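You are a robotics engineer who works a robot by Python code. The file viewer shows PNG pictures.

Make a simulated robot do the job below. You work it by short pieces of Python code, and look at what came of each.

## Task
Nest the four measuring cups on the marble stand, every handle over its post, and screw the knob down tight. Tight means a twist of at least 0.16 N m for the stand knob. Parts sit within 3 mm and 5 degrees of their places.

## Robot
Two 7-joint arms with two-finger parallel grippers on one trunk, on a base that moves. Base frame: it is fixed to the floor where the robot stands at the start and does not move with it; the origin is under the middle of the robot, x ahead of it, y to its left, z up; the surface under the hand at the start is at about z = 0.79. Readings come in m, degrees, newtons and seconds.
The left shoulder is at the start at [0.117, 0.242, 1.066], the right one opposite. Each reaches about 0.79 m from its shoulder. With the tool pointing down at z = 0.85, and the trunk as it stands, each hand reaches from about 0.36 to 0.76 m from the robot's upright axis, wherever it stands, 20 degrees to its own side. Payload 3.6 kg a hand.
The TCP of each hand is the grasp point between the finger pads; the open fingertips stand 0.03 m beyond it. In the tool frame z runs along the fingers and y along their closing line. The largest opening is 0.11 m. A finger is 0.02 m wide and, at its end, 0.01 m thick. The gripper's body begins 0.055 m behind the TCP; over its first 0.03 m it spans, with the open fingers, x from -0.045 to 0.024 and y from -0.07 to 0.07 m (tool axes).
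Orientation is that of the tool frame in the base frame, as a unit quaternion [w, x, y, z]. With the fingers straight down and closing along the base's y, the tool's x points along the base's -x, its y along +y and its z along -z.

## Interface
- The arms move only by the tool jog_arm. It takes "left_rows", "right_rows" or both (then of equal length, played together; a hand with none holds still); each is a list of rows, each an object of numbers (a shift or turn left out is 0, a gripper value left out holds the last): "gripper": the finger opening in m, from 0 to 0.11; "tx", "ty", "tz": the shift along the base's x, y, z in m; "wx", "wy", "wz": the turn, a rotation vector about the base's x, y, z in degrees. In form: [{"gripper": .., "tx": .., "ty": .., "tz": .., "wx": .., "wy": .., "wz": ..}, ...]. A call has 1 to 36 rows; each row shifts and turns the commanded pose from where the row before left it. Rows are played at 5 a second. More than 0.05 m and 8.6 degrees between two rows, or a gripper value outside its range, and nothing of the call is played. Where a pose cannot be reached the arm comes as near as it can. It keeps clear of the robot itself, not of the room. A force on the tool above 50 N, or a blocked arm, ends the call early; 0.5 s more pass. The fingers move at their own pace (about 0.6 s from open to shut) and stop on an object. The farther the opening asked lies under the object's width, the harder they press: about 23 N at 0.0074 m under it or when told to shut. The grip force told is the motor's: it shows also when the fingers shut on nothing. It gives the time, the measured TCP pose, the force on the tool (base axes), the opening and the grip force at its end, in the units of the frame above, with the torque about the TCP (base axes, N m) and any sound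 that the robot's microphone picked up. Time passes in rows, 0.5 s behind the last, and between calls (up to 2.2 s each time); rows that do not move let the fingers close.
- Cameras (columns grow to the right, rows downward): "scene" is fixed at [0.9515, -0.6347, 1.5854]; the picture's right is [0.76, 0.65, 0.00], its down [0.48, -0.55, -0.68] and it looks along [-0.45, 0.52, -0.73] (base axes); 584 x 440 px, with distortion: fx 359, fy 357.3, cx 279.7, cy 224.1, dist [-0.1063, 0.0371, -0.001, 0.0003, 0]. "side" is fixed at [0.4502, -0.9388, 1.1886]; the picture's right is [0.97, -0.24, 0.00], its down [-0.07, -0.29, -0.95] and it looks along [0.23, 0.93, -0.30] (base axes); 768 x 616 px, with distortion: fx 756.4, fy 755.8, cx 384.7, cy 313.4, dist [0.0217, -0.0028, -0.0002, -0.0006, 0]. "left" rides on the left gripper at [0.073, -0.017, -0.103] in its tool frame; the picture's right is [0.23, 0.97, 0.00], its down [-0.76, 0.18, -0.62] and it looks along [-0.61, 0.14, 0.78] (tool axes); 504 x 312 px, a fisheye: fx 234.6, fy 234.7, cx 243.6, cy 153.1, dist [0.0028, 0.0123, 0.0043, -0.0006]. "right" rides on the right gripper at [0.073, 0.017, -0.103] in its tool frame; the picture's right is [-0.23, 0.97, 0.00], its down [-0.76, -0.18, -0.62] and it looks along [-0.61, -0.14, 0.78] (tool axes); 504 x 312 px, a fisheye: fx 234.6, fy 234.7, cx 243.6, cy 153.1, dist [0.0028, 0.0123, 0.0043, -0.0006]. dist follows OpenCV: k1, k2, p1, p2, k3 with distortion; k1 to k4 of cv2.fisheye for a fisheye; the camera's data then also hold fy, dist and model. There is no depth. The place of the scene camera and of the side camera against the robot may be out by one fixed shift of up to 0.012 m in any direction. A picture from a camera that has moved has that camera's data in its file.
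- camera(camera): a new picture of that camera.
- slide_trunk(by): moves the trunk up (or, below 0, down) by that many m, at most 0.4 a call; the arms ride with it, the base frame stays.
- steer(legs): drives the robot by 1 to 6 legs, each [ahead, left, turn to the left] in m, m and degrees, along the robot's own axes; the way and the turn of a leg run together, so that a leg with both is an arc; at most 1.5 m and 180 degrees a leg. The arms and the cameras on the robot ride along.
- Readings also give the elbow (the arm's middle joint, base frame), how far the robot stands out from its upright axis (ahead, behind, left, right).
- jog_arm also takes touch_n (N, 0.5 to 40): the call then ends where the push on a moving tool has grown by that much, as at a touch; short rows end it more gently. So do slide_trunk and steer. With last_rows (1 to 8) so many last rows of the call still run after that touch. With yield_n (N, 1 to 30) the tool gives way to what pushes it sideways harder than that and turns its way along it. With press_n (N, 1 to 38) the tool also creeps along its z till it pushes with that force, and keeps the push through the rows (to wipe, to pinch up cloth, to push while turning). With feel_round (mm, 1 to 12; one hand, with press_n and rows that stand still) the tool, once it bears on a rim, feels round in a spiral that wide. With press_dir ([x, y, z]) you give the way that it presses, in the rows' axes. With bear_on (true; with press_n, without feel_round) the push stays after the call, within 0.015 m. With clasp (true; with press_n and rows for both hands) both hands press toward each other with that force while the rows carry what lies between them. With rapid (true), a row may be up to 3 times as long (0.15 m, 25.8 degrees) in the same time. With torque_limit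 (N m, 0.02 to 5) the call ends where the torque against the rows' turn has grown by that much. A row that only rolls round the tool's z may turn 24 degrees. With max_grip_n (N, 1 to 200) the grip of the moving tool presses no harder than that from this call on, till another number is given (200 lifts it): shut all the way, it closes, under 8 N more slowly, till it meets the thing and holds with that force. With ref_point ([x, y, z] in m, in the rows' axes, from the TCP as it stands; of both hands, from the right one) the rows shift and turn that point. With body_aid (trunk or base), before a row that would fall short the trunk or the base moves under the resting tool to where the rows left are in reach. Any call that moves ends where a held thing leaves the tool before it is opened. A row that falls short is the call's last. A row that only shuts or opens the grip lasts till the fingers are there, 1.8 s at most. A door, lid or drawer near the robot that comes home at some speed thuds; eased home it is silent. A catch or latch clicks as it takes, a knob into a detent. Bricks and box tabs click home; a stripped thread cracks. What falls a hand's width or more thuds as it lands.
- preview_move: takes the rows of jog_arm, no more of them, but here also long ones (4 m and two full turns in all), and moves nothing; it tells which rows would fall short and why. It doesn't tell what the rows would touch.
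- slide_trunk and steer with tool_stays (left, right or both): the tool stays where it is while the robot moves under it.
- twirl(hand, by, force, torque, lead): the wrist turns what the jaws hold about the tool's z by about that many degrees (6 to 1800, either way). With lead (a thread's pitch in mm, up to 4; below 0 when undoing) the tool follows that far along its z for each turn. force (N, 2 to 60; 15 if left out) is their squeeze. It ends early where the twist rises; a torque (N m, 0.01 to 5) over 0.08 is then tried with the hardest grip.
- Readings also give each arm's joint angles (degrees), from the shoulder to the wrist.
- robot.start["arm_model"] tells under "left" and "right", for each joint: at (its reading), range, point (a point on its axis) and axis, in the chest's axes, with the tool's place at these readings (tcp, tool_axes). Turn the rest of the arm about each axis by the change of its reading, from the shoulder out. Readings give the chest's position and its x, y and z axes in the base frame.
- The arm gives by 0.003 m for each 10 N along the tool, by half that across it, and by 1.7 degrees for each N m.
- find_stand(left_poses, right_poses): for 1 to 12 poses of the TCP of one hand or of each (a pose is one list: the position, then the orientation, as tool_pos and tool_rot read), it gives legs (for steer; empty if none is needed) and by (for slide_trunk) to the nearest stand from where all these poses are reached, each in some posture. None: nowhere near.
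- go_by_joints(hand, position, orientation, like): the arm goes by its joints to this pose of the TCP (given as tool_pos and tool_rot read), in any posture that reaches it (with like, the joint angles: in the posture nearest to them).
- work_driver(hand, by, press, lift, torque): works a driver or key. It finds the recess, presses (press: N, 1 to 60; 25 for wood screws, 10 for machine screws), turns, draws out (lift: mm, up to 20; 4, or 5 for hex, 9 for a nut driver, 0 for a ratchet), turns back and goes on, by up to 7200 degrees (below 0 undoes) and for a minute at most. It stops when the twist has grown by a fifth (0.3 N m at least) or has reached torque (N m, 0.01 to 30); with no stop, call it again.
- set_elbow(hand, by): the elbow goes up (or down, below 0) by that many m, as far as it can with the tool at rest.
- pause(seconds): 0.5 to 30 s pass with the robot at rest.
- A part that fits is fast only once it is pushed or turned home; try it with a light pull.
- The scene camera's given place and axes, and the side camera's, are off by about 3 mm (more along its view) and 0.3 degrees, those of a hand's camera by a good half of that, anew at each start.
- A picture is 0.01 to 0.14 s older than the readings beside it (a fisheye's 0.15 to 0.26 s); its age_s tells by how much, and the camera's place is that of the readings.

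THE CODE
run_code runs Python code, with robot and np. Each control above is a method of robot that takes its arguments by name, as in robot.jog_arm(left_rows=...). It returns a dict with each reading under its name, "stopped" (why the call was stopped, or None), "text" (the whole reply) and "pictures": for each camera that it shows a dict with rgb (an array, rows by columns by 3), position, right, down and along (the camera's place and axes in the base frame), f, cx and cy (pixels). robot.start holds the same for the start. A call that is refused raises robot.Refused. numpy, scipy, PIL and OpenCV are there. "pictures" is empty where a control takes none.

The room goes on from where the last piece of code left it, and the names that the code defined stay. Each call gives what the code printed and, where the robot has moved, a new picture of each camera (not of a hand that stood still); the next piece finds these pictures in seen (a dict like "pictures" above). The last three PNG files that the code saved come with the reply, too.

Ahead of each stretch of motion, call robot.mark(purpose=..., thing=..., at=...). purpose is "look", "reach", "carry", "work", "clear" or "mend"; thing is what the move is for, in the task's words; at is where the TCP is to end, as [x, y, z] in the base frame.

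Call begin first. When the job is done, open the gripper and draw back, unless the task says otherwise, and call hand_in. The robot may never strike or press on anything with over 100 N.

Request:
begin()

```text
The code runs in /workdir/runs/start0.
clock: 0.0
left_tool_pos: [0.3666, 0.3037, 1.0539]
left_tool_rot: [0.0, -0.001, 1.0, 0.0]
left_ft_force: [0.2, -1.0, 0.4]
left_wrist_torque: [0.0, 0.0, 0.02]
left_opening: 0.11
left_finger_force: 0.1
left_joint angles: [20.6, 135.1, 14.3, 128.8, 163.9, -90.5, 63.5]
left_elbow: [0.1241, 0.4553, 1.2897]
right_tool_pos: [0.4102, -0.0337, 1.0441]
right_tool_rot: [0.0, 0.0, 1.0, 0.0]
right_ft_force: [0.1, 0.5, -0.3]
right_wrist_torque: [-0.01, 0.01, -0.02]
right_opening: 0.1099
right_finger_force: 0.0
right_joint angles: [135.6, 20.0, -90.0, 108.8, -95.8, 110.3, -126.7]
right_elbow: [0.3769, -0.3222, 1.2161]
trunk travel left (down, up): [-0.184, 0.579]
robot x, y, heading: [0.0003, -0.0002, -0.1]
stands out: [0.47, 0.27, 0.534, 0.373]
chest position: [0.0982, -0.0002, 1.0703]
chest axes: [[0.9627, 0.0, -0.2707], [0.0, 1.0, -0.0001], [0.2707, 0.0001, 0.9627]]
at 0 s; pictures: scene, right, left, side
```

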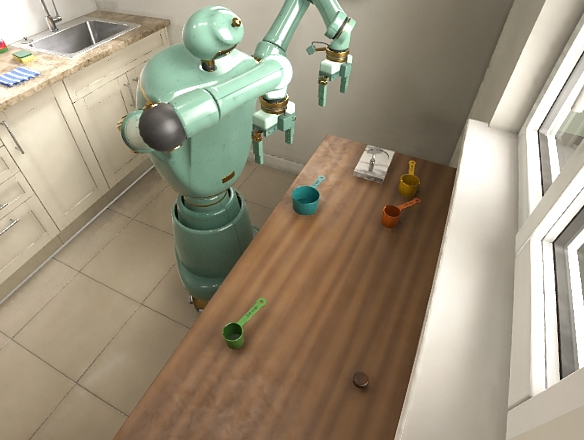

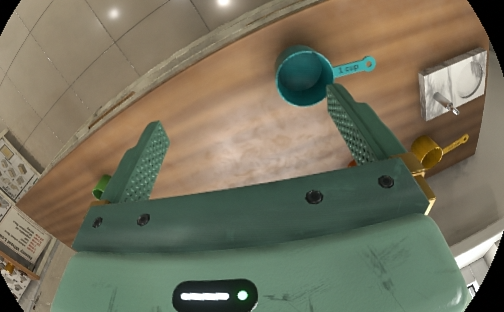

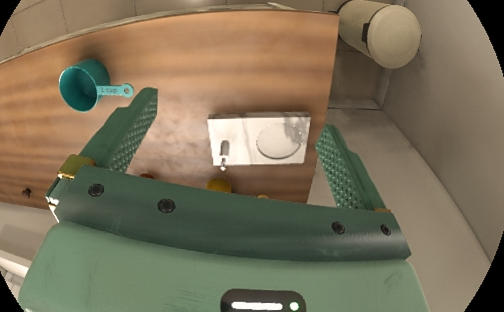

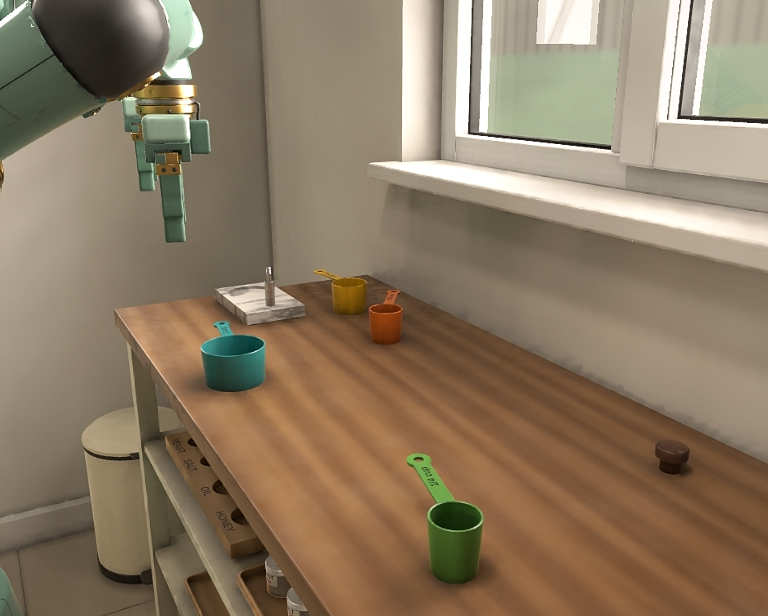

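```python
import cv2, json
from PIL import Image
S=robot.start
print(S.keys())
for k,p in S['pictures'].items():
    print(k,{kk:(vv if kk!='rgb' else vv.shape) for kk,vv in p.items()})
print(S['arm_model'])
def crop(p,x0,y0,x1,y1,s,name):
    im=Image.fromarray(p['rgb']).crop((x0,y0,x1,y1)).resize(((x1-x0)*s,(y1-y0)*s),Image.BICUBIC); im.save(name)
P=S['pictures']
crop(P['side'],190,250,420,400,5,'a.png')
crop(P['scene'],280,135,440,240,7,'b.png')
crop(P['left'],190,95,330,205,8,'c.png')
```

```text
dict_keys(['stopped', 'text', 'clock', 'left_tool_pos', 'left_tool_rot', 'left_ft_force', 'left_wrist_torque', 'left_opening', 'left_finger_force', 'left_joint angles', 'left_elbow', 'right_tool_pos', 'right_tool_rot', 'right_ft_force', 'right_wrist_torque', 'right_opening', 'right_finger_force', 'right_joint angles', 'right_elbow', 'trunk travel left (down, up)', 'robot x, y, heading', 'stands out', 'chest position', 'chest axes', 'pictures', 'arm_model'])
scene {'position': array([ 0.9515, -0.6347,  1.5854]), 'right': array([0.7579, 0.6524, 0.    ]), 'down': array([ 0.4767, -0.5538, -0.6827]), 'along': array([-0.4454,  0.5174, -0.7307]), 'f': 359.0, 'cx': 279.7, 'cy': 224.1, 'fy': 357.3, 'dist': array([-0.1063,  0.0371, -0.001 ,  0.0003,  0.    ]), 'model': 'radial', 'age_s': 0.03, 'rgb': (440, 584, 3)}
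right {'position': array([ 0.3389, -0.0184,  1.1473]), 'right': array([ 2.266e-01,  9.740e-01, -7.000e-04]), 'down': array([ 0.7625, -0.1769,  0.6223]), 'along': array([ 0.6059, -0.1414, -0.7829]), 'f': 234.6, 'cx': 243.6, 'cy': 153.1, 'fy': 234.7, 'dist': array([ 0.0028,  0.0123,  0.0043, -0.0006]), 'model': 'fisheye', 'age_s': 0.23, 'rgb': (312, 504, 3)}
left {'position': array([0.2938, 0.2859, 1.1566]), 'right': array([-0.2281,  0.9736,  0.001 ]), 'down': array([0.7615, 0.1777, 0.6234]), 'along': array([ 0.6068,  0.1428, -0.7819]), 'f': 234.6, 'cx': 243.6, 'cy': 153.1, 'fy': 234.7, 'dist': array([ 0.0028,  0.0123,  0.0043, -0.0006]), 'model': 'fisheye', 'age_s': 0.186, 'rgb': (312, 504, 3)}
side {'position': array([ 0.4502, -0.9388,  1.1886]), 'right': array([ 0.9706, -0.2407,  0.    ]), 'down': array([-0.0721, -0.2907, -0.9541]), 'along': array([ 0.2296,  0.926 , -0.2995]), 'f': 756.4, 'cx': 384.7, 'cy': 313.4, 'fy': 755.8, 'dist': array([ 0.0217, -0.0028, -0.0002, -0.0006,  0.    ]), 'model': 'radial', 'age_s': 0.047, 'rgb': (616, 768, 3)}
{'left': {'at': [20.6, 135.11, 14.32, 128.83, 163.86, -90.54, 63.5], 'range': [[-66.0, 170.0], [-23.0, 147.0], [-147.0, 147.0], [2.0, 144.0], [-164.0, 164.0], [-164.0, 164.0], [-172.0, 172.0]], 'point': [[0.0193, 0.1736, 0.0002], [0.0193, 0.2416, 0.0002], [-0.004, 0.3076, 0.0622], [-0.0339, 0.4566, 0.2218], [0.051, 0.4161, 0.244], [0.2106, 0.3027, 0.2395], [0.2256, 0.3028, 0.1866]], 'axis': [[0.0, -1.0, -0.0001], [0.9359, 0.0, 0.3523], [0.2496, -0.7057, -0.6631], [0.4723, 0.6865, -0.5528], [-0.8151, 0.5789, 0.0227], [-0.8813, -0.3874, 0.2707], [-0.2718, -0.0004, 0.9624]], 'slides': [False, False, False, False, False, False, False], 'tcp': [0.2623, 0.3028, 0.0567], 'tool_axes': [[-0.9624, -0.001, -0.2718], [-0.001, 1.0, 0.0002], [0.2718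, 0.0004, -0.9624]]}, 'right': {'at': [135.57, 19.97, -90.03, 108.78, -95.78, 110.29, -126.73], 'range': [[-66.0, 170.0], [-23.0, 147.0], [-147.0, 147.0], [2.0, 144.0], [-164.0, 164.0], [-164.0, 164.0], [-172.0, 172.0]], 'point': [[0.0193, -0.1738, 0.0001], [0.0193, -0.2418, 0.0001], [0.0809, -0.2738, 0.063], [0.2315, -0.321, 0.2167], [0.2533, -0.2294, 0.2389], [0.2562, -0.0336, 0.2417], [0.271, -0.0336, 0.1888]], 'axis': [[0.0, -1.0, -0.0001], [0.7145, 0.0001, -0.6997], [0.6576, -0.3415, 0.6715], [-0.7143, 0.0004, 0.6998], [0.0148, 0.9998, 0.0145], [-0.5331, 0.5179, -0.6691], [0.2703, 0.0002, -0.9628]], 'slides': [False, False, False, False, False, False, False], 'tcp': [0.3075, -0.0336, 0.0588], 'tool_axes': [[-0.9628, 0.0, -0.2703], [-0.0001, 1.0, 0.0002], [0.2703, 0.0002, -0.9628]]}}
at 0 s; pictures: a.png, b.png, c.png
```

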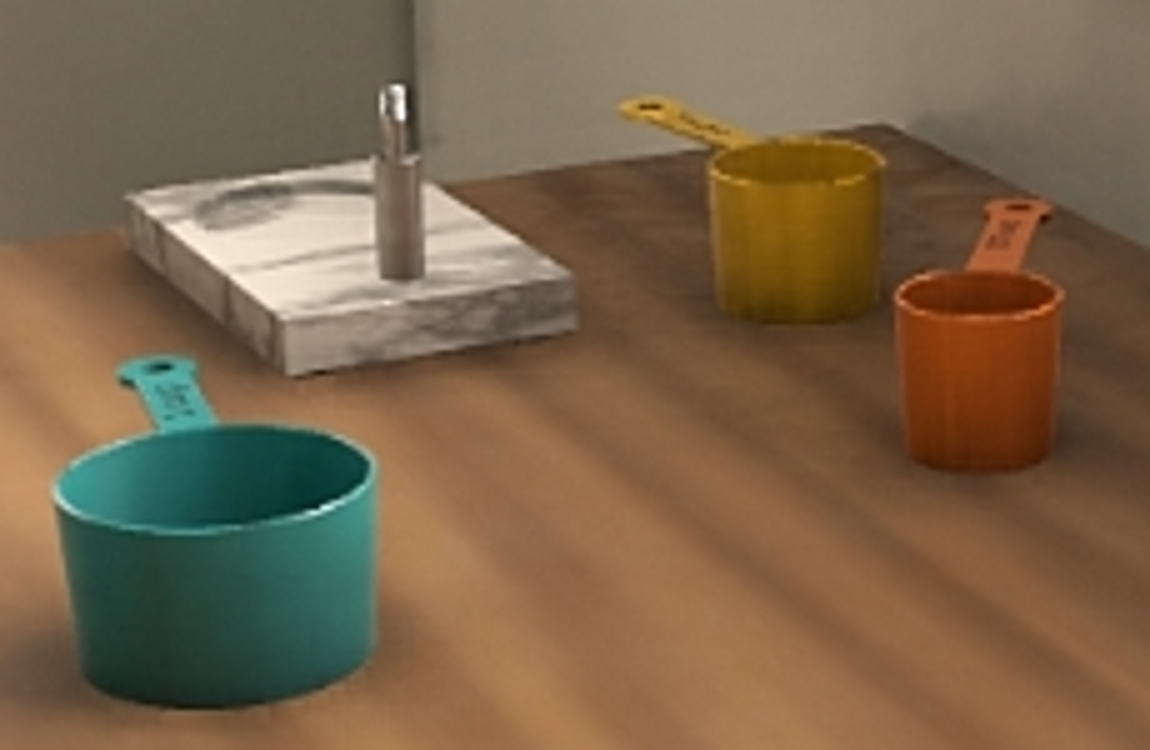

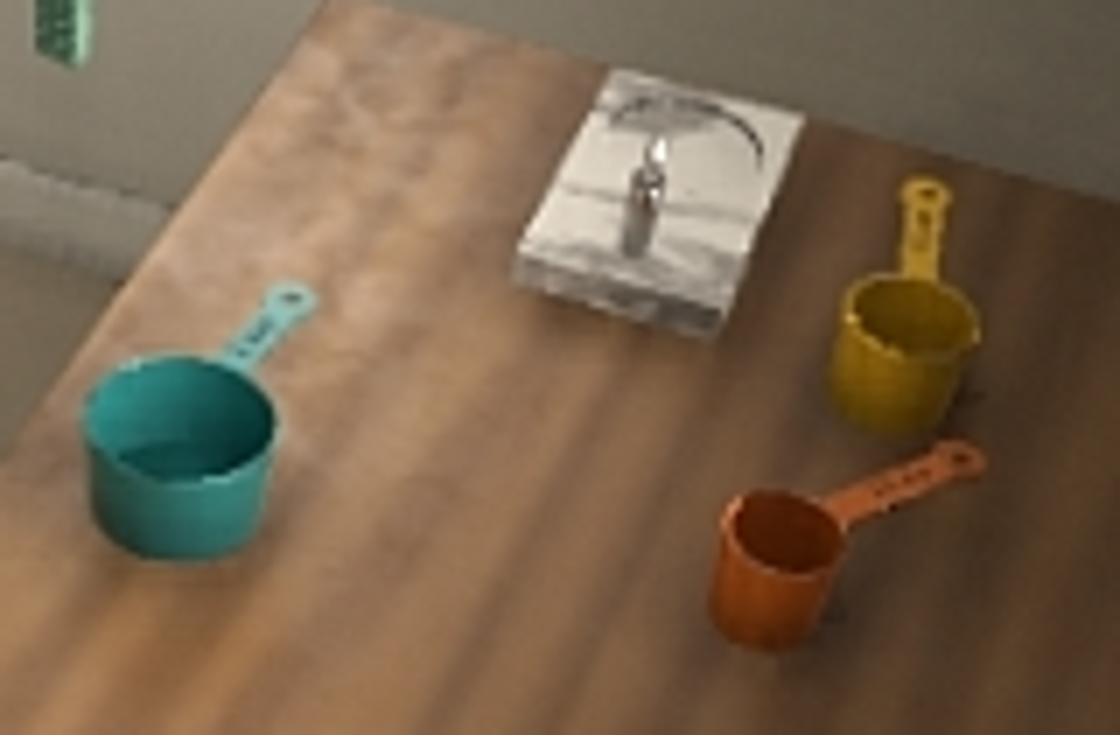

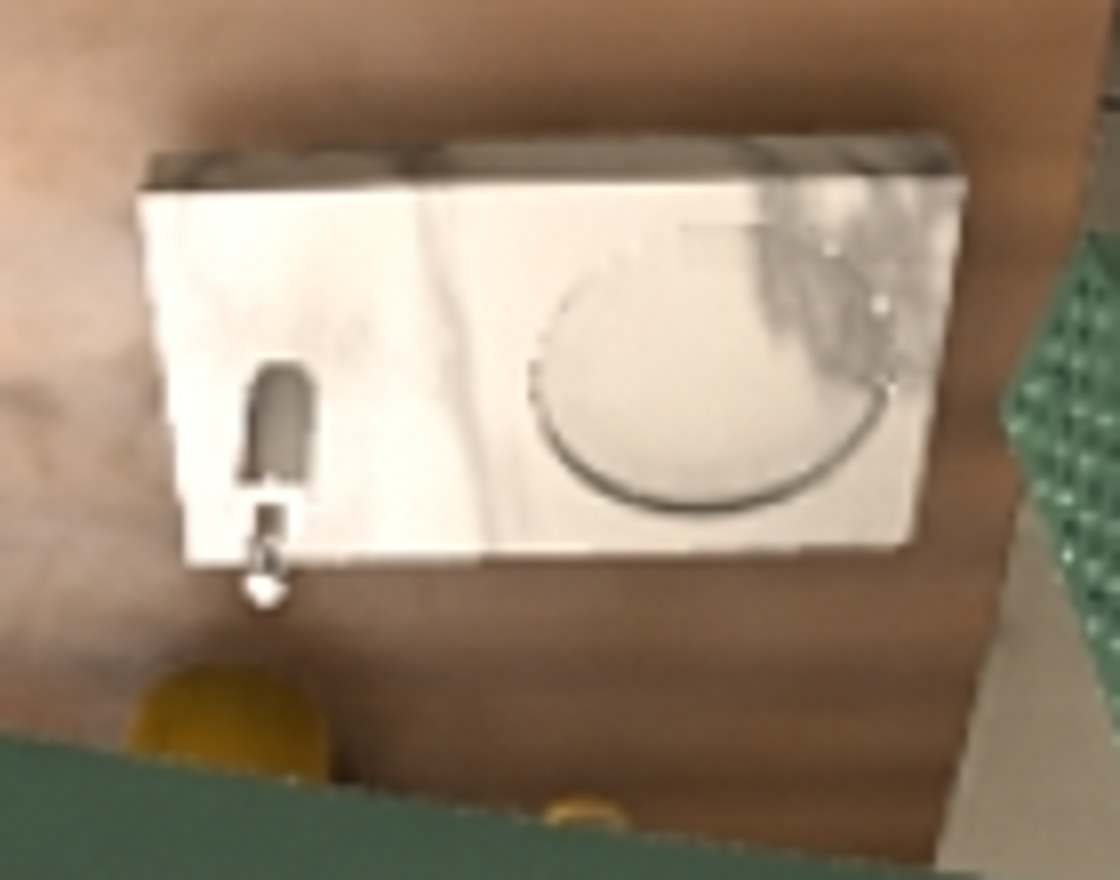

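```python
from scipy.spatial.transform import Rotation as Rot
from scipy.optimize import least_squares
np.set_printoptions(precision=4,suppress=True,linewidth=160)
def avgpic(cam,n=6):
    ps=[robot.camera(camera=cam)['pictures'][cam] for i in range(n)]
    p=dict(ps[-1]); p['f32']=np.mean([q['rgb'].astype(np.float32) for q in ps],0); p['rgb']=np.clip(p['f32']+.5,0,255).astype(np.uint8); p['name']=cam
    return p
def Rm(p):
    R=np.array([p['right'],p['down'],p['along']],float); u,s,vt=np.linalg.svd(R); return u@vt
def proj(p,X):
    X=np.atleast_2d(np.array(X,float)); c=(X-p['position'])@Rm(p).T; d=p['dist']
    if p['model']=='fisheye':
        r=np.hypot(c[:,0],c[:,1]); th=np.arctan2(r,c[:,2]); td=th*(1+d[0]*th**2+d[1]*th**4+d[2]*th**6+d[3]*th**8)
        x=td*c[:,0]/np.maximum(r,1e-12); y=td*c[:,1]/np.maximum(r,1e-12)
    else:
        a=c[:,0]/c[:,2]; b=c[:,1]/c[:,2]; r2=a*a+b*b; k=1+d[0]*r2+d[1]*r2**2+d[4]*r2**3
        x=a*k+2*d[2]*a*b+d[3]*(r2+2*a*a); y=b*k+d[2]*(r2+2*b*b)+2*d[3]*a*b
    return np.c_[p['f']*x+p['cx'],p['fy']*y+p['cy']]
def ray(p,uv):
    K=np.array([[p['f'],0,p['cx']],[0,p['fy'],p['cy']],[0,0,1.]]); uv=np.array(uv,float)
    if p['model']=='fisheye':
        x=(uv[0]-p['cx'])/p['f']; y=(uv[1]-p['cy'])/p['fy']; td=np.hypot(x,y); th=td; d=p['dist']
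        for i in range(30): th=td/(1+d[0]*th**2+d[1]*th**4+d[2]*th**6+d[3]*th**8)
        v=np.array([np.sin(th)*x/td,np.sin(th)*y/td,np.cos(th)])
    else:
        n=cv2.undistortPointsIter(uv.reshape(1,1,2),K,np.array(p['dist'],float),None,None,(3,50,1e-9)).ravel() if hasattr(cv2,'undistortPointsIter') else cv2.undistortPoints(uv.reshape(1,1,2),K,np.array(p['dist'],float)).ravel()
        v=np.array([n[0],n[1],1.])
    v=Rm(p).T@v; return v/np.linalg.norm(v)
def onz(p,uv,z):
    v=ray(p,uv); return p['position']+v*(z-p['position'][2])/v[2]
def tri(obs):
    A=np.zeros((3,3)); b=np.zeros(3)
    for p,uv in obs:
        v=ray(p,uv); M=np.eye(3)-np.outer(v,v); A+=M; b+=M@p['position']
    X=np.linalg.solve(A,b)
    r=least_squares(lambda X:np.concatenate([proj(p,X)[0]-uv for p,uv in obs]),X)
    return r.x,r.fun
def uc(x0,y0,s,u,v): return np.array([x0+(u+.5)/s-.5,y0+(v+.5)/s-.5])
P0={c:avgpic(c) for c in ['scene','side','left','right']}
crop(P0['side'],390,420,710,600,4,'a.png')
crop(P0['scene'],210,285,380,400,7,'b.png')
crop(P0['right'],265,35,495,180,5,'c.png')
```

```text
at 0 s; pictures: a.png, b.png, c.png
```

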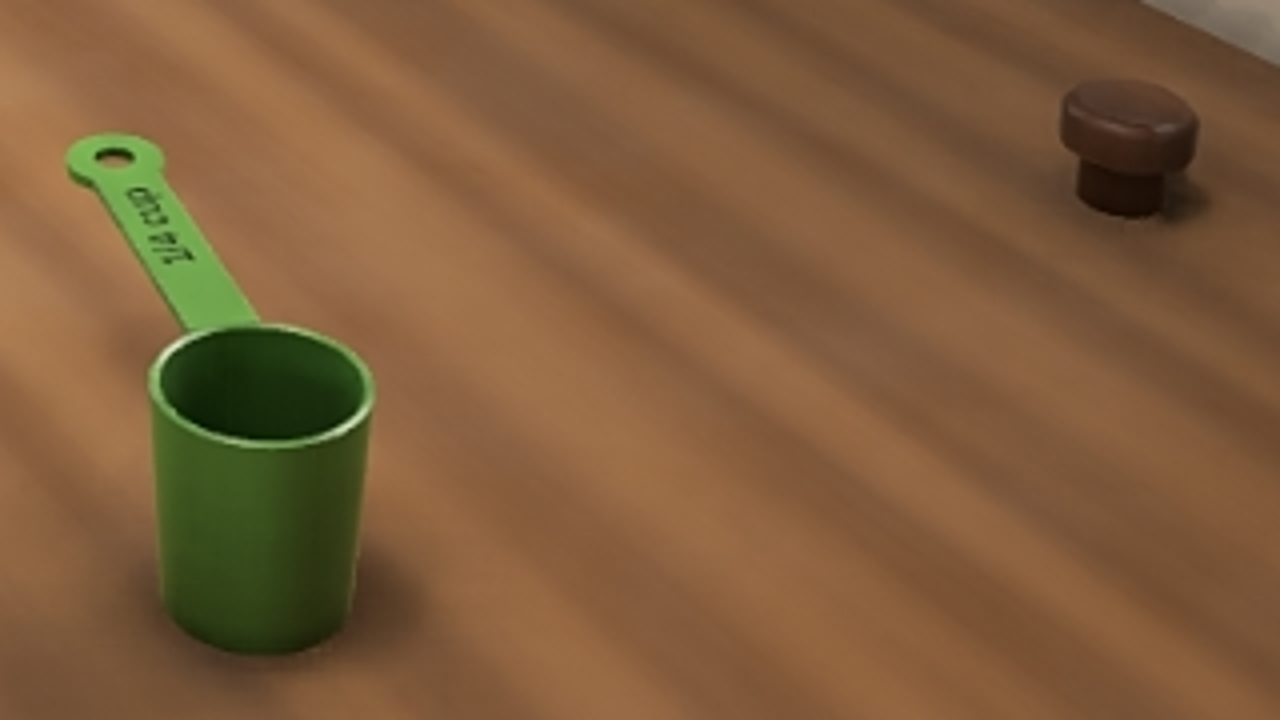

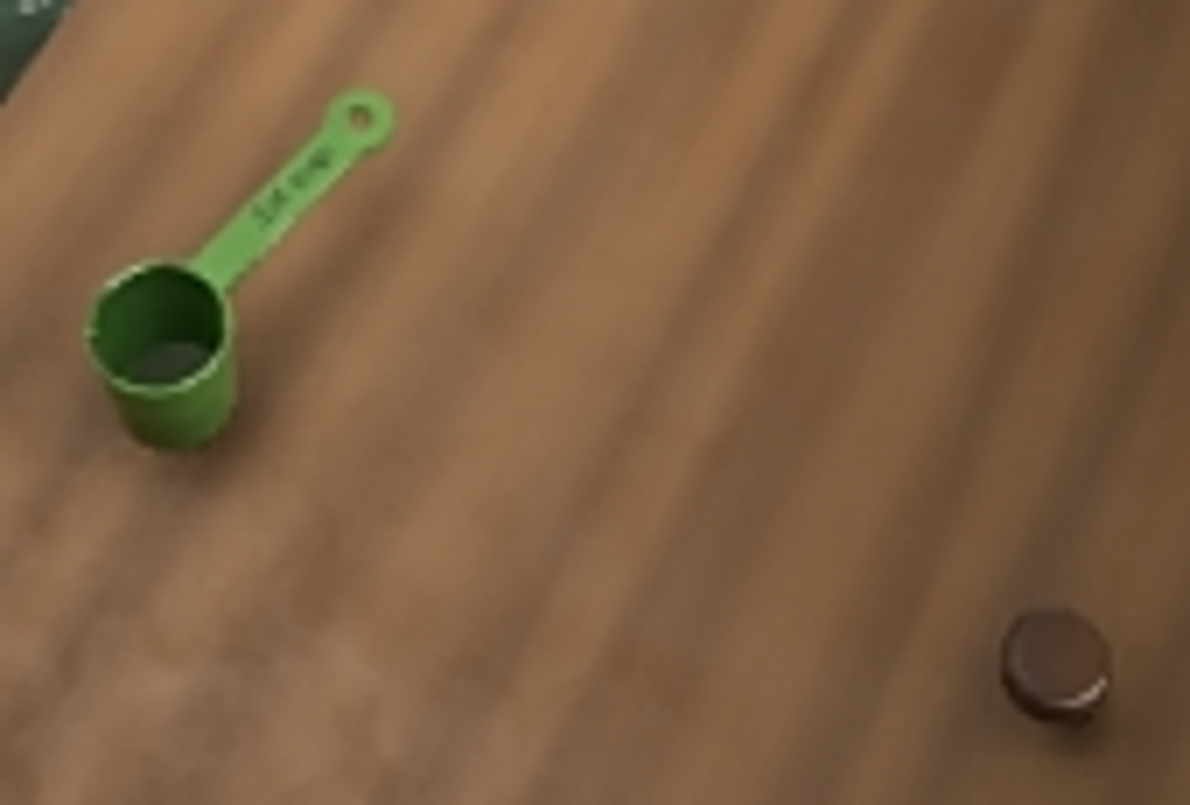

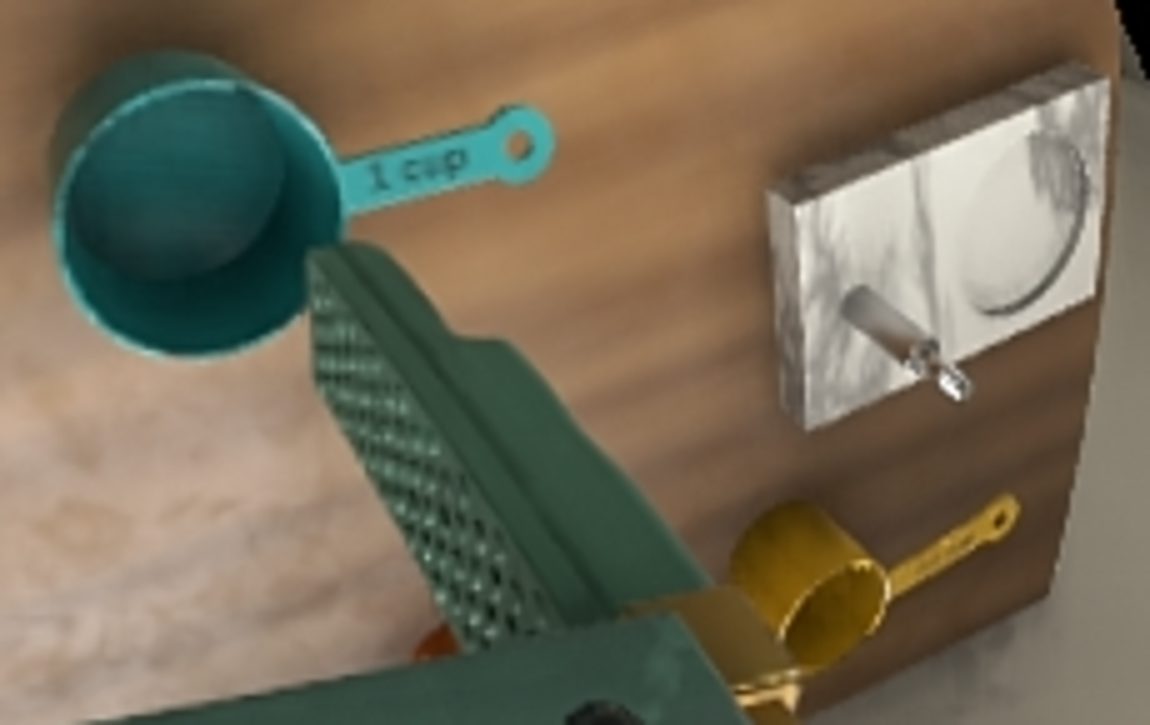

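```python
sd1=lambda u,v:(P0['side'],uc(190,250,5,u,v))
sc1=lambda u,v:(P0['scene'],uc(280,135,7,u,v))
lf1=lambda u,v:(P0['left'],uc(190,95,8,u,v))
sd2=lambda u,v:(P0['side'],uc(390,420,4,u,v))
sc2=lambda u,v:(P0['scene'],uc(210,285,7,u,v))
rt1=lambda u,v:(P0['right'],uc(265,35,5,u,v))
pts={
'teal_hole':[sd1(159,367),sc1(291,299),rt1(520,145)],
'teal_rim':[sd1(215,478),sc1(181,418),rt1(201,219)],
'yel_hole':[sd1(650,106),sc1(926,193),rt1(1001,518)],
'yel_rim':[sd1(798,162),sc1(911,315),rt1(836,614)],
'or_hole':[sd1(1019,207),sc1(961,457)],
'or_rim':[sd1(979,293),sc1(784,533)],
'gr_hole':[sd2(115,156),sc2(361,117)],
'gr_rim':[sd2(262,385),sc2(158,327)],
'knob_top':[sd2(1130,105),sc2(1057,657)],
'post_top':[sd1(394,87),sc1(657,140),lf1(264,592),rt1(960,390)],
'post_sh':[sd1(397,156),sc1(648,186),lf1(271,503),rt1(922,358)],
'c_nearR':[sd1(284,322),sc1(517,251),lf1(139,193),rt1(794,205)],
'c_farR':[sd1(574,275),sc1(722,311),lf1(188,564),rt1(808,430)],
'c_nearL':[sd1(126,195),sc1(614,69),lf1(966,177),rt1(1110,78)],
'c_farL':[sc1(805,117),lf1(911,543),rt1(1094,296)],
}
T={}
for k,o in pts.items():
    X,f=tri(o); T[k]=X; print(k,X,f.round(1))
    if len(o)==4: print('    fixed',tri(o[:2])[0],'hands',tri(o[2:]))
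for c in ['teal','yel','or','gr']:
    d=T[c+'_hole']-T[c+'_rim']; print(c,d,np.linalg.norm(d[:2]),np.degrees(np.arctan2(d[1],d[0])))
crop(P0['left'],50,50,160,125,10,'a.png')
crop(P0['side'],205,255,315,335,10,'b.png')
```

```text
teal_hole [0.465  0.1408 0.8399] [-4.6  2.5  0.8  0.1  1.   5. ]
teal_rim [0.4758 0.0412 0.8393] [-4.9  2.8  0.3  0.2  1.7  5.8]
yel_hole [0.6566 0.4193 0.8391] [-2.8  1.7  1.9  0.2 -0.1  2.9]
yel_rim [0.6942 0.3275 0.8384] [-3.1  2.2  2.1  0.3  0.1  3.6]
or_hole [0.7553 0.2343 0.8478] [-0.4 -0.3  0.3  0.9]
or_rim [0.7185 0.1405 0.8483] [-0.3 -0.3  0.2  0.7]
gr_hole [ 0.6331 -0.3311  0.8475] [-0.2 -0.2  0.2  0.7]
gr_rim [ 0.6356 -0.4292  0.8464] [-0.1 -0.1  0.1  0.5]
knob_top [ 0.9086 -0.3238  0.8231] [-0.2 -0.1  0.   0.5]
post_top [0.5517 0.3125 0.8772] [-4.   2.5  0.7  0.4  0.6  1.2 -0.4  3.6]
    fixed [0.5568 0.2989 0.8851] hands (array([0.5455, 0.3107, 0.8788]), array([ 0.0955, -1.1209,  0.3745,  1.1542]))
post_sh [0.5514 0.3124 0.8528] [-4.1  2.7  0.5 -0.3  0.6  2.4 -1.   2.9]
    fixed [0.557  0.2974 0.8613] hands (array([0.5438, 0.3102, 0.8556]), array([ 0.0111, -0.1317,  0.0416,  0.1351]))
c_nearR [0.5077 0.2726 0.8102] [-4.7  2.3  0.2  0.5  0.6  2.2 -0.5  3.6]
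    fixed [0.5143 0.2616 0.8176] hands (array([0.5006, 0.2708, 0.8129]), array([ 0.0465, -0.6459,  0.1672,  0.6534]))
c_farR [0.6091 0.2998 0.8112] [-3.7  2.1  0.6  0.3  1.   1.7 -1.1  3.4]
    fixed [0.6133 0.2872 0.8189] hands (array([0.5985, 0.2968, 0.8164]), array([ 0.0587, -0.6786,  0.21  ,  0.6711]))
c_nearL [0.4618 0.4457 0.8102] [-4.6  1.9  0.6  0.1  0.3  2.2 -1.   2.9]
    fixed [0.4694 0.4283 0.8187] hands (array([0.4547, 0.4411, 0.8151]), array([ 0.0453, -0.3709,  0.0888,  0.416 ]))
c_farL [0.5579 0.4717 0.8108] [-0.8 -0.   0.5 -0.  -0.4  0.6]
teal [-0.0108  0.0996  0.0006] 0.10020050941668437 96.17390963650733
yel [-0.0376  0.0918  0.0008] 0.09917906063403578 112.26478688032017
or [ 0.0369  0.0938 -0.0005] 0.10077809824703263 68.53452865865705
gr [-0.0025  0.0981  0.0011] 0.09817568092034876 91.44254980188798
at 0 s; pictures: a.png, b.png
```

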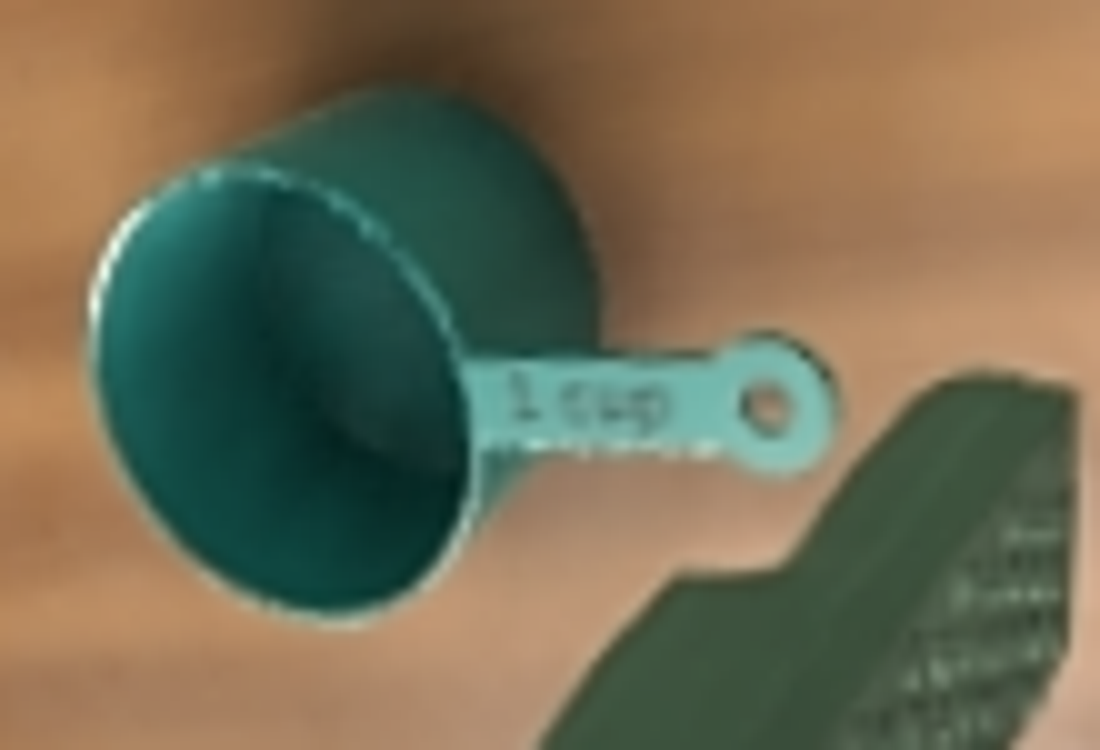

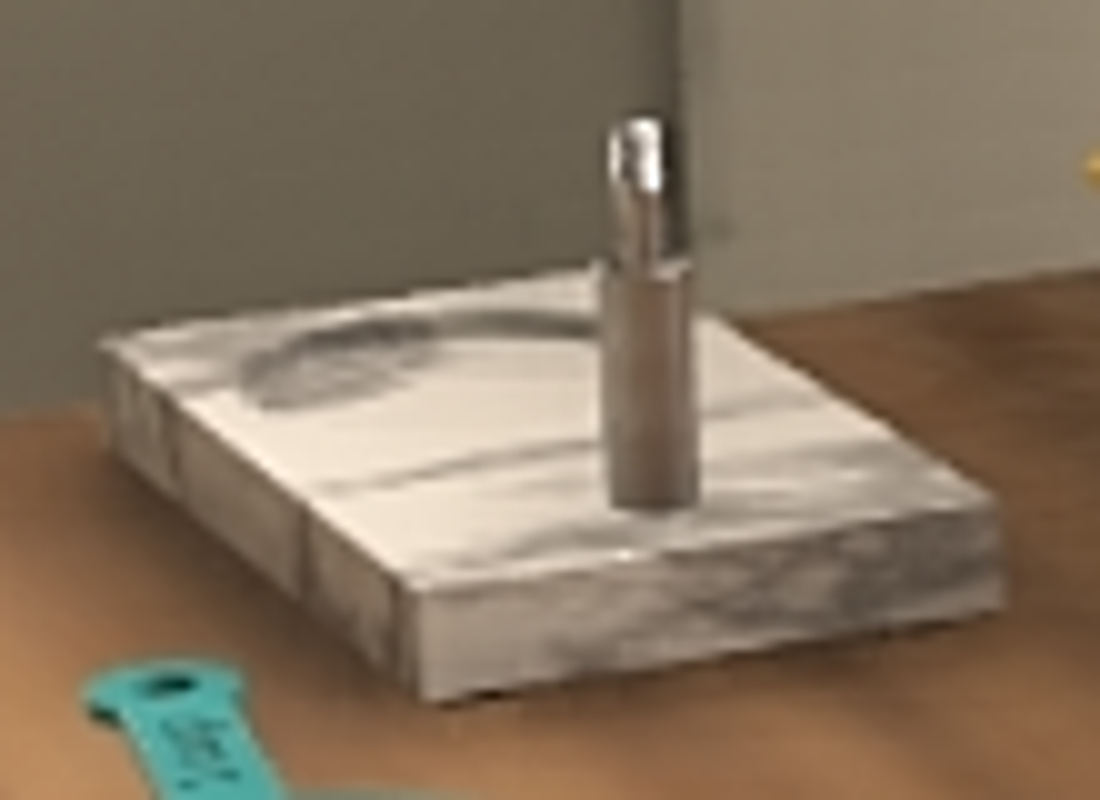

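```python
lf2=lambda u,v:(P0['left'],uc(50,50,10,u,v))
pts['teal_hole'].append(lf2(768,408)); pts['teal_rim'].append(lf2(277,398))
pts['c_nearR_b']=[(P0['side'],uc(205,255,10,425,703)),sc1(514,278),lf1(152,155),rt1(767,191)]
pts['c_farR_b']=[(P0['side'],uc(205,255,10,1006,606)),sc1(716,340)]
pts['c_nearL_b']=[(P0['side'],uc(205,255,10,108,440)),lf1(945,131),rt1(1075,60)]
cams=['scene','side','left','right']
def adj(p,d):
    q=dict(p); R=Rot.from_rotvec(np.radians(d[3:])).as_matrix(); q['position']=p['position']+d[:3]
    for k in ['right','down','along']: q[k]=R@p[k]
    return q
keys=list(pts)
def unpack(x):
    sh=x[:3]; C={}
    for i,c in enumerate(cams):
        d=x[3+6*i:9+6*i].copy()
        if i<2: d[:3]+=sh
        C[c]=adj(P0[c],d)
    return C,dict(zip(keys,x[27:].reshape(-1,3)))
def res(x):
    C,X=unpack(x); r=[x[:3]/0.007]
    for i in range(4):
        s=1 if i<2 else .55
        r+= [x[3+6*i:6+6*i]/(0.0025*s), x[6+6*i:9+6*i]/(0.22*s)]
    for k in keys:
        for p,uv in pts[k]: r.append((proj(C[p['name']],X[k])[0]-uv)/(0.6 if ('rim' in k or 'post' in k) else 0.3))
    z=[X[k][2] for k in ['c_nearR','c_farR','c_nearL','c_farL']]; r.append((z-np.mean(z))/0.0003)
    z=[X[k][2] for k in ['c_nearR_b','c_farR_b','c_nearL_b']]; r.append((z-np.mean(z))/0.0003)
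    return np.concatenate(r)
x0=np.r_[np.zeros(27),np.concatenate([tri(pts[k])[0] for k in keys])]
r=least_squares(res,x0,x_scale='jac'); C0,X0=unpack(r.x); print(r.cost,len(r.fun)); print(r.x[:3],r.x[3:27].reshape(4,6))
for k in keys: print(k,X0[k])
for c in ['teal','yel','or','gr']:
    d=X0[c+'_hole']-X0[c+'_rim']; print(c,d,np.linalg.norm(d[:2]),np.degrees(np.arctan2(d[1],d[0])))
d=X0['c_nearL']+X0['c_farL']-X0['c_nearR']-X0['c_farR']; print(np.degrees(np.arctan2(d[1],d[0])),np.linalg.norm(d)/2)
zt=X0['c_nearR_b'][2]
for uv in [(327,135),(115,437),(456,168),(392,438)]: print(onz(C0['scene'],uv,zt))
for uv in [(114,310),(325,613),(367,275),(767,462)]: print(onz(C0['side'],uv,zt))
print('sill',tri([(C0['scene'],np.array([468,120])),(C0['side'],np.array([369,164]))]))
crop(P0['scene'],110,0,380,330,3,'a.png')
crop(P0['side'],100,70,230,250,6,'b.png')
```

```text
20.218217096034433 146
[-0.0097 -0.0004 -0.003 ] [[-0.0002  0.001   0.0001  0.0743 -0.0425 -0.1092]
 [-0.0011 -0.001  -0.0004  0.0986  0.1678  0.1234]
 [-0.0004 -0.0002 -0.0002  0.01    0.0694  0.0087]
 [ 0.0008  0.0002  0.0004 -0.0791 -0.0518 -0.0067]]
teal_hole [0.4575 0.138  0.842 ]
teal_rim [0.4681 0.0399 0.8405]
yel_hole [0.6459 0.411  0.8422]
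yel_rim [0.6831 0.321  0.841 ]
or_hole [0.7442 0.2439 0.842 ]
or_rim [0.7071 0.1491 0.8426]
gr_hole [ 0.6216 -0.3266  0.8416]
gr_rim [ 0.6243 -0.4254  0.8404]
knob_top [ 0.8988 -0.3194  0.8166]
post_top [0.5445 0.31   0.8797]
post_sh [0.544  0.3099 0.8553]
c_nearR [0.5008 0.2706 0.8128]
c_farR [0.6008 0.2976 0.8132]
c_nearL [0.4553 0.4419 0.813 ]
c_farL [0.5556 0.4691 0.813 ]
c_nearR_b [0.5017 0.2715 0.794 ]
c_farR_b [0.6015 0.2987 0.7939]
c_nearL_b [0.4547 0.4414 0.7939]
teal [-0.0107  0.0981  0.0014] 0.09869578781474983 96.20123576882621
yel [-0.0372  0.09    0.0013] 0.09737600319658853 112.46127576366227
or [ 0.0371  0.0948 -0.0006] 0.10184405583585407 68.62479903447186
gr [-0.0027  0.0989  0.0012] 0.09889264173714878 91.54126111523868
104.82371201027675 0.17731328325903478
[0.2885 0.4172 0.794 ]
[ 0.5942 -0.7331  0.794 ]
[0.7664 0.5575 0.794 ]
[ 1.012  -0.3721  0.794 ]
[0.2802 0.4121 0.794 ]
[ 0.5096 -0.4586  0.794 ]
[0.7645 0.542  0.794 ]
[ 1.0023 -0.3373  0.794 ]
sill (array([0.755 , 0.4687, 1.028 ]), array([-0.1674, -0.4298,  0.2048,  0.1906]))
at 0 s; pictures: a.png, b.png
```

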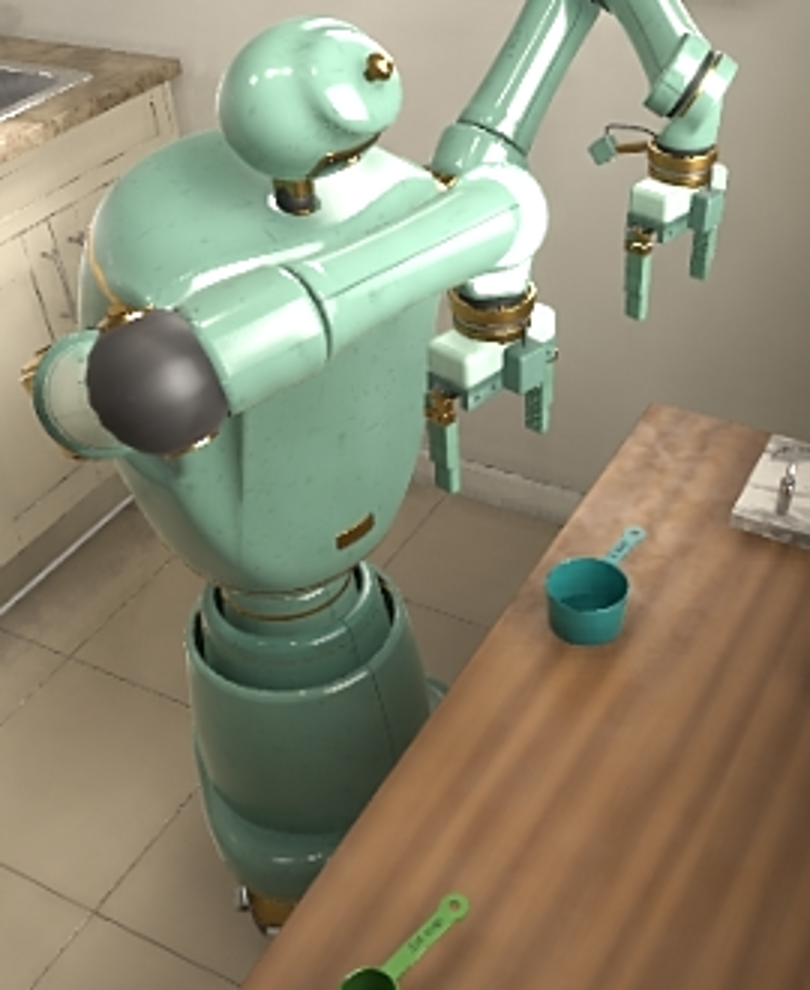

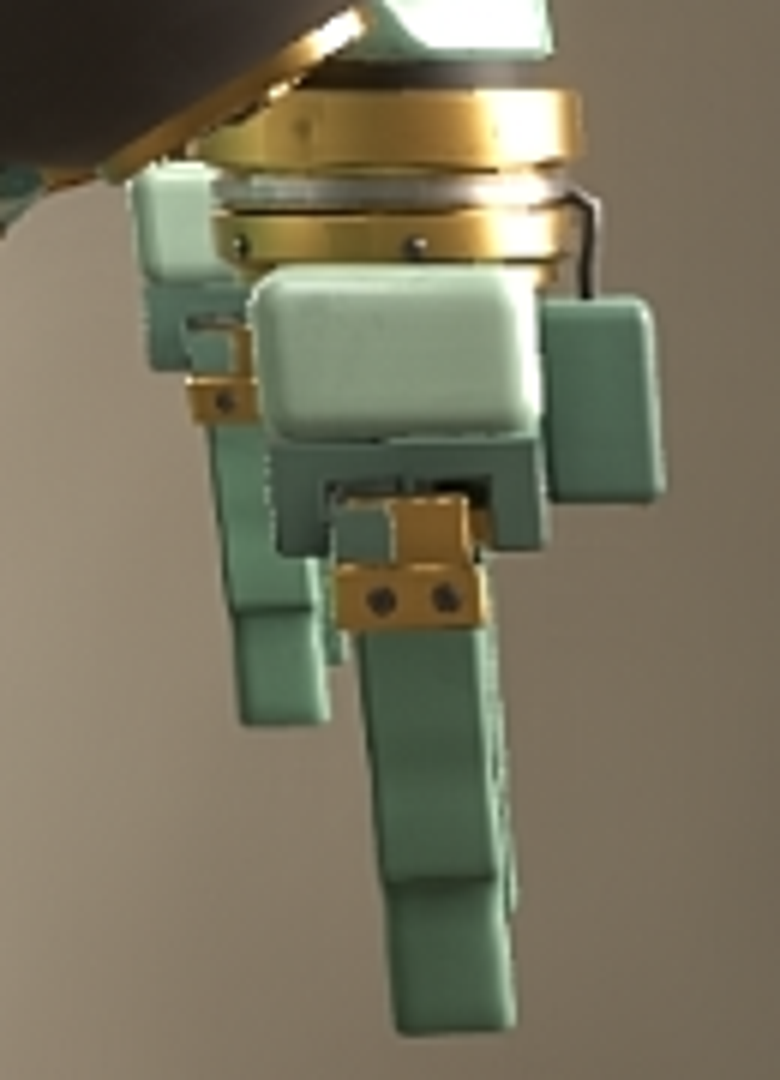

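```python
from PIL import ImageDraw
def rect(p,org,ang,z,xr,yr,ppm=8,grid=10,ex=None,ey=None):
    a=np.radians(ang)
    if ex is None: ex=np.array([np.cos(a),np.sin(a),0]); ey=np.array([-np.sin(a),np.cos(a),0])
    xs=np.arange(xr[0]*ppm,xr[1]*ppm)/ppm; ys=np.arange(yr[1]*ppm,yr[0]*ppm,-1)/ppm
    XX,YY=np.meshgrid(xs,ys); W=np.array([org[0],org[1],z])+XX.reshape(-1,1)*ex/1000+YY.reshape(-1,1)*ey/1000
    uv=proj(p,W).astype(np.float32).reshape(XX.shape+(2,))
    im=cv2.remap(p['rgb'],uv[...,0],uv[...,1],cv2.INTER_CUBIC)
    I=Image.fromarray(im); D=ImageDraw.Draw(I)
    if grid:
        for gx in range(int(np.ceil(xr[0]/grid))*grid,xr[1],grid):
            for gy in range(int(np.ceil(yr[0]/grid))*grid,yr[1]+1,grid):
                u=(gx-xr[0])*ppm; v=(yr[1]-gy)*ppm; c=(255,0,255) if (gx==0 and gy==0) else (255,255,255) if (gx==0 or gy==0) else (0,0,255)
                D.line([u-3,v,u+3,v],fill=c); D.line([u,v-3,u,v+3],fill=c)
    return I
def stack(ims,name,hor=False):
    if hor:
        W=sum(i.width for i in ims); H=max(i.height for i in ims)
    else:
        W=max(i.width for i in ims); H=sum(i.height for i in ims)
    O=Image.new('RGB',(W,H)); k=0
    for i in ims:
        O.paste(i,(k,0) if hor else (0,k)); k+=i.width if hor else i.height
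    O.save(name)
stack([rect(C0[c],X0['gr_rim'],91.5,0.8416,(-30,120),(-30,30)) for c in ['side','scene']],'a.png')
stack([rect(C0[c],X0['teal_rim'],96.2,0.8416,(-50,120),(-50,50),ppm=6) for c in ['right','left']],'b.png')
pp=X0['post_sh']
stack([rect(C0['left'],pp,104.8,0.813,(-30,160),(-55,55),ppm=6), rect(C0['side'],pp,0,0.8553,(-70,40),(-30,30),ppm=10,ex=np.array([0,0,1.]),ey=np.array([-0.997,0.08,0]))],'c.png')
```

```text
at 0 s; pictures: a.png, b.png, c.png
```

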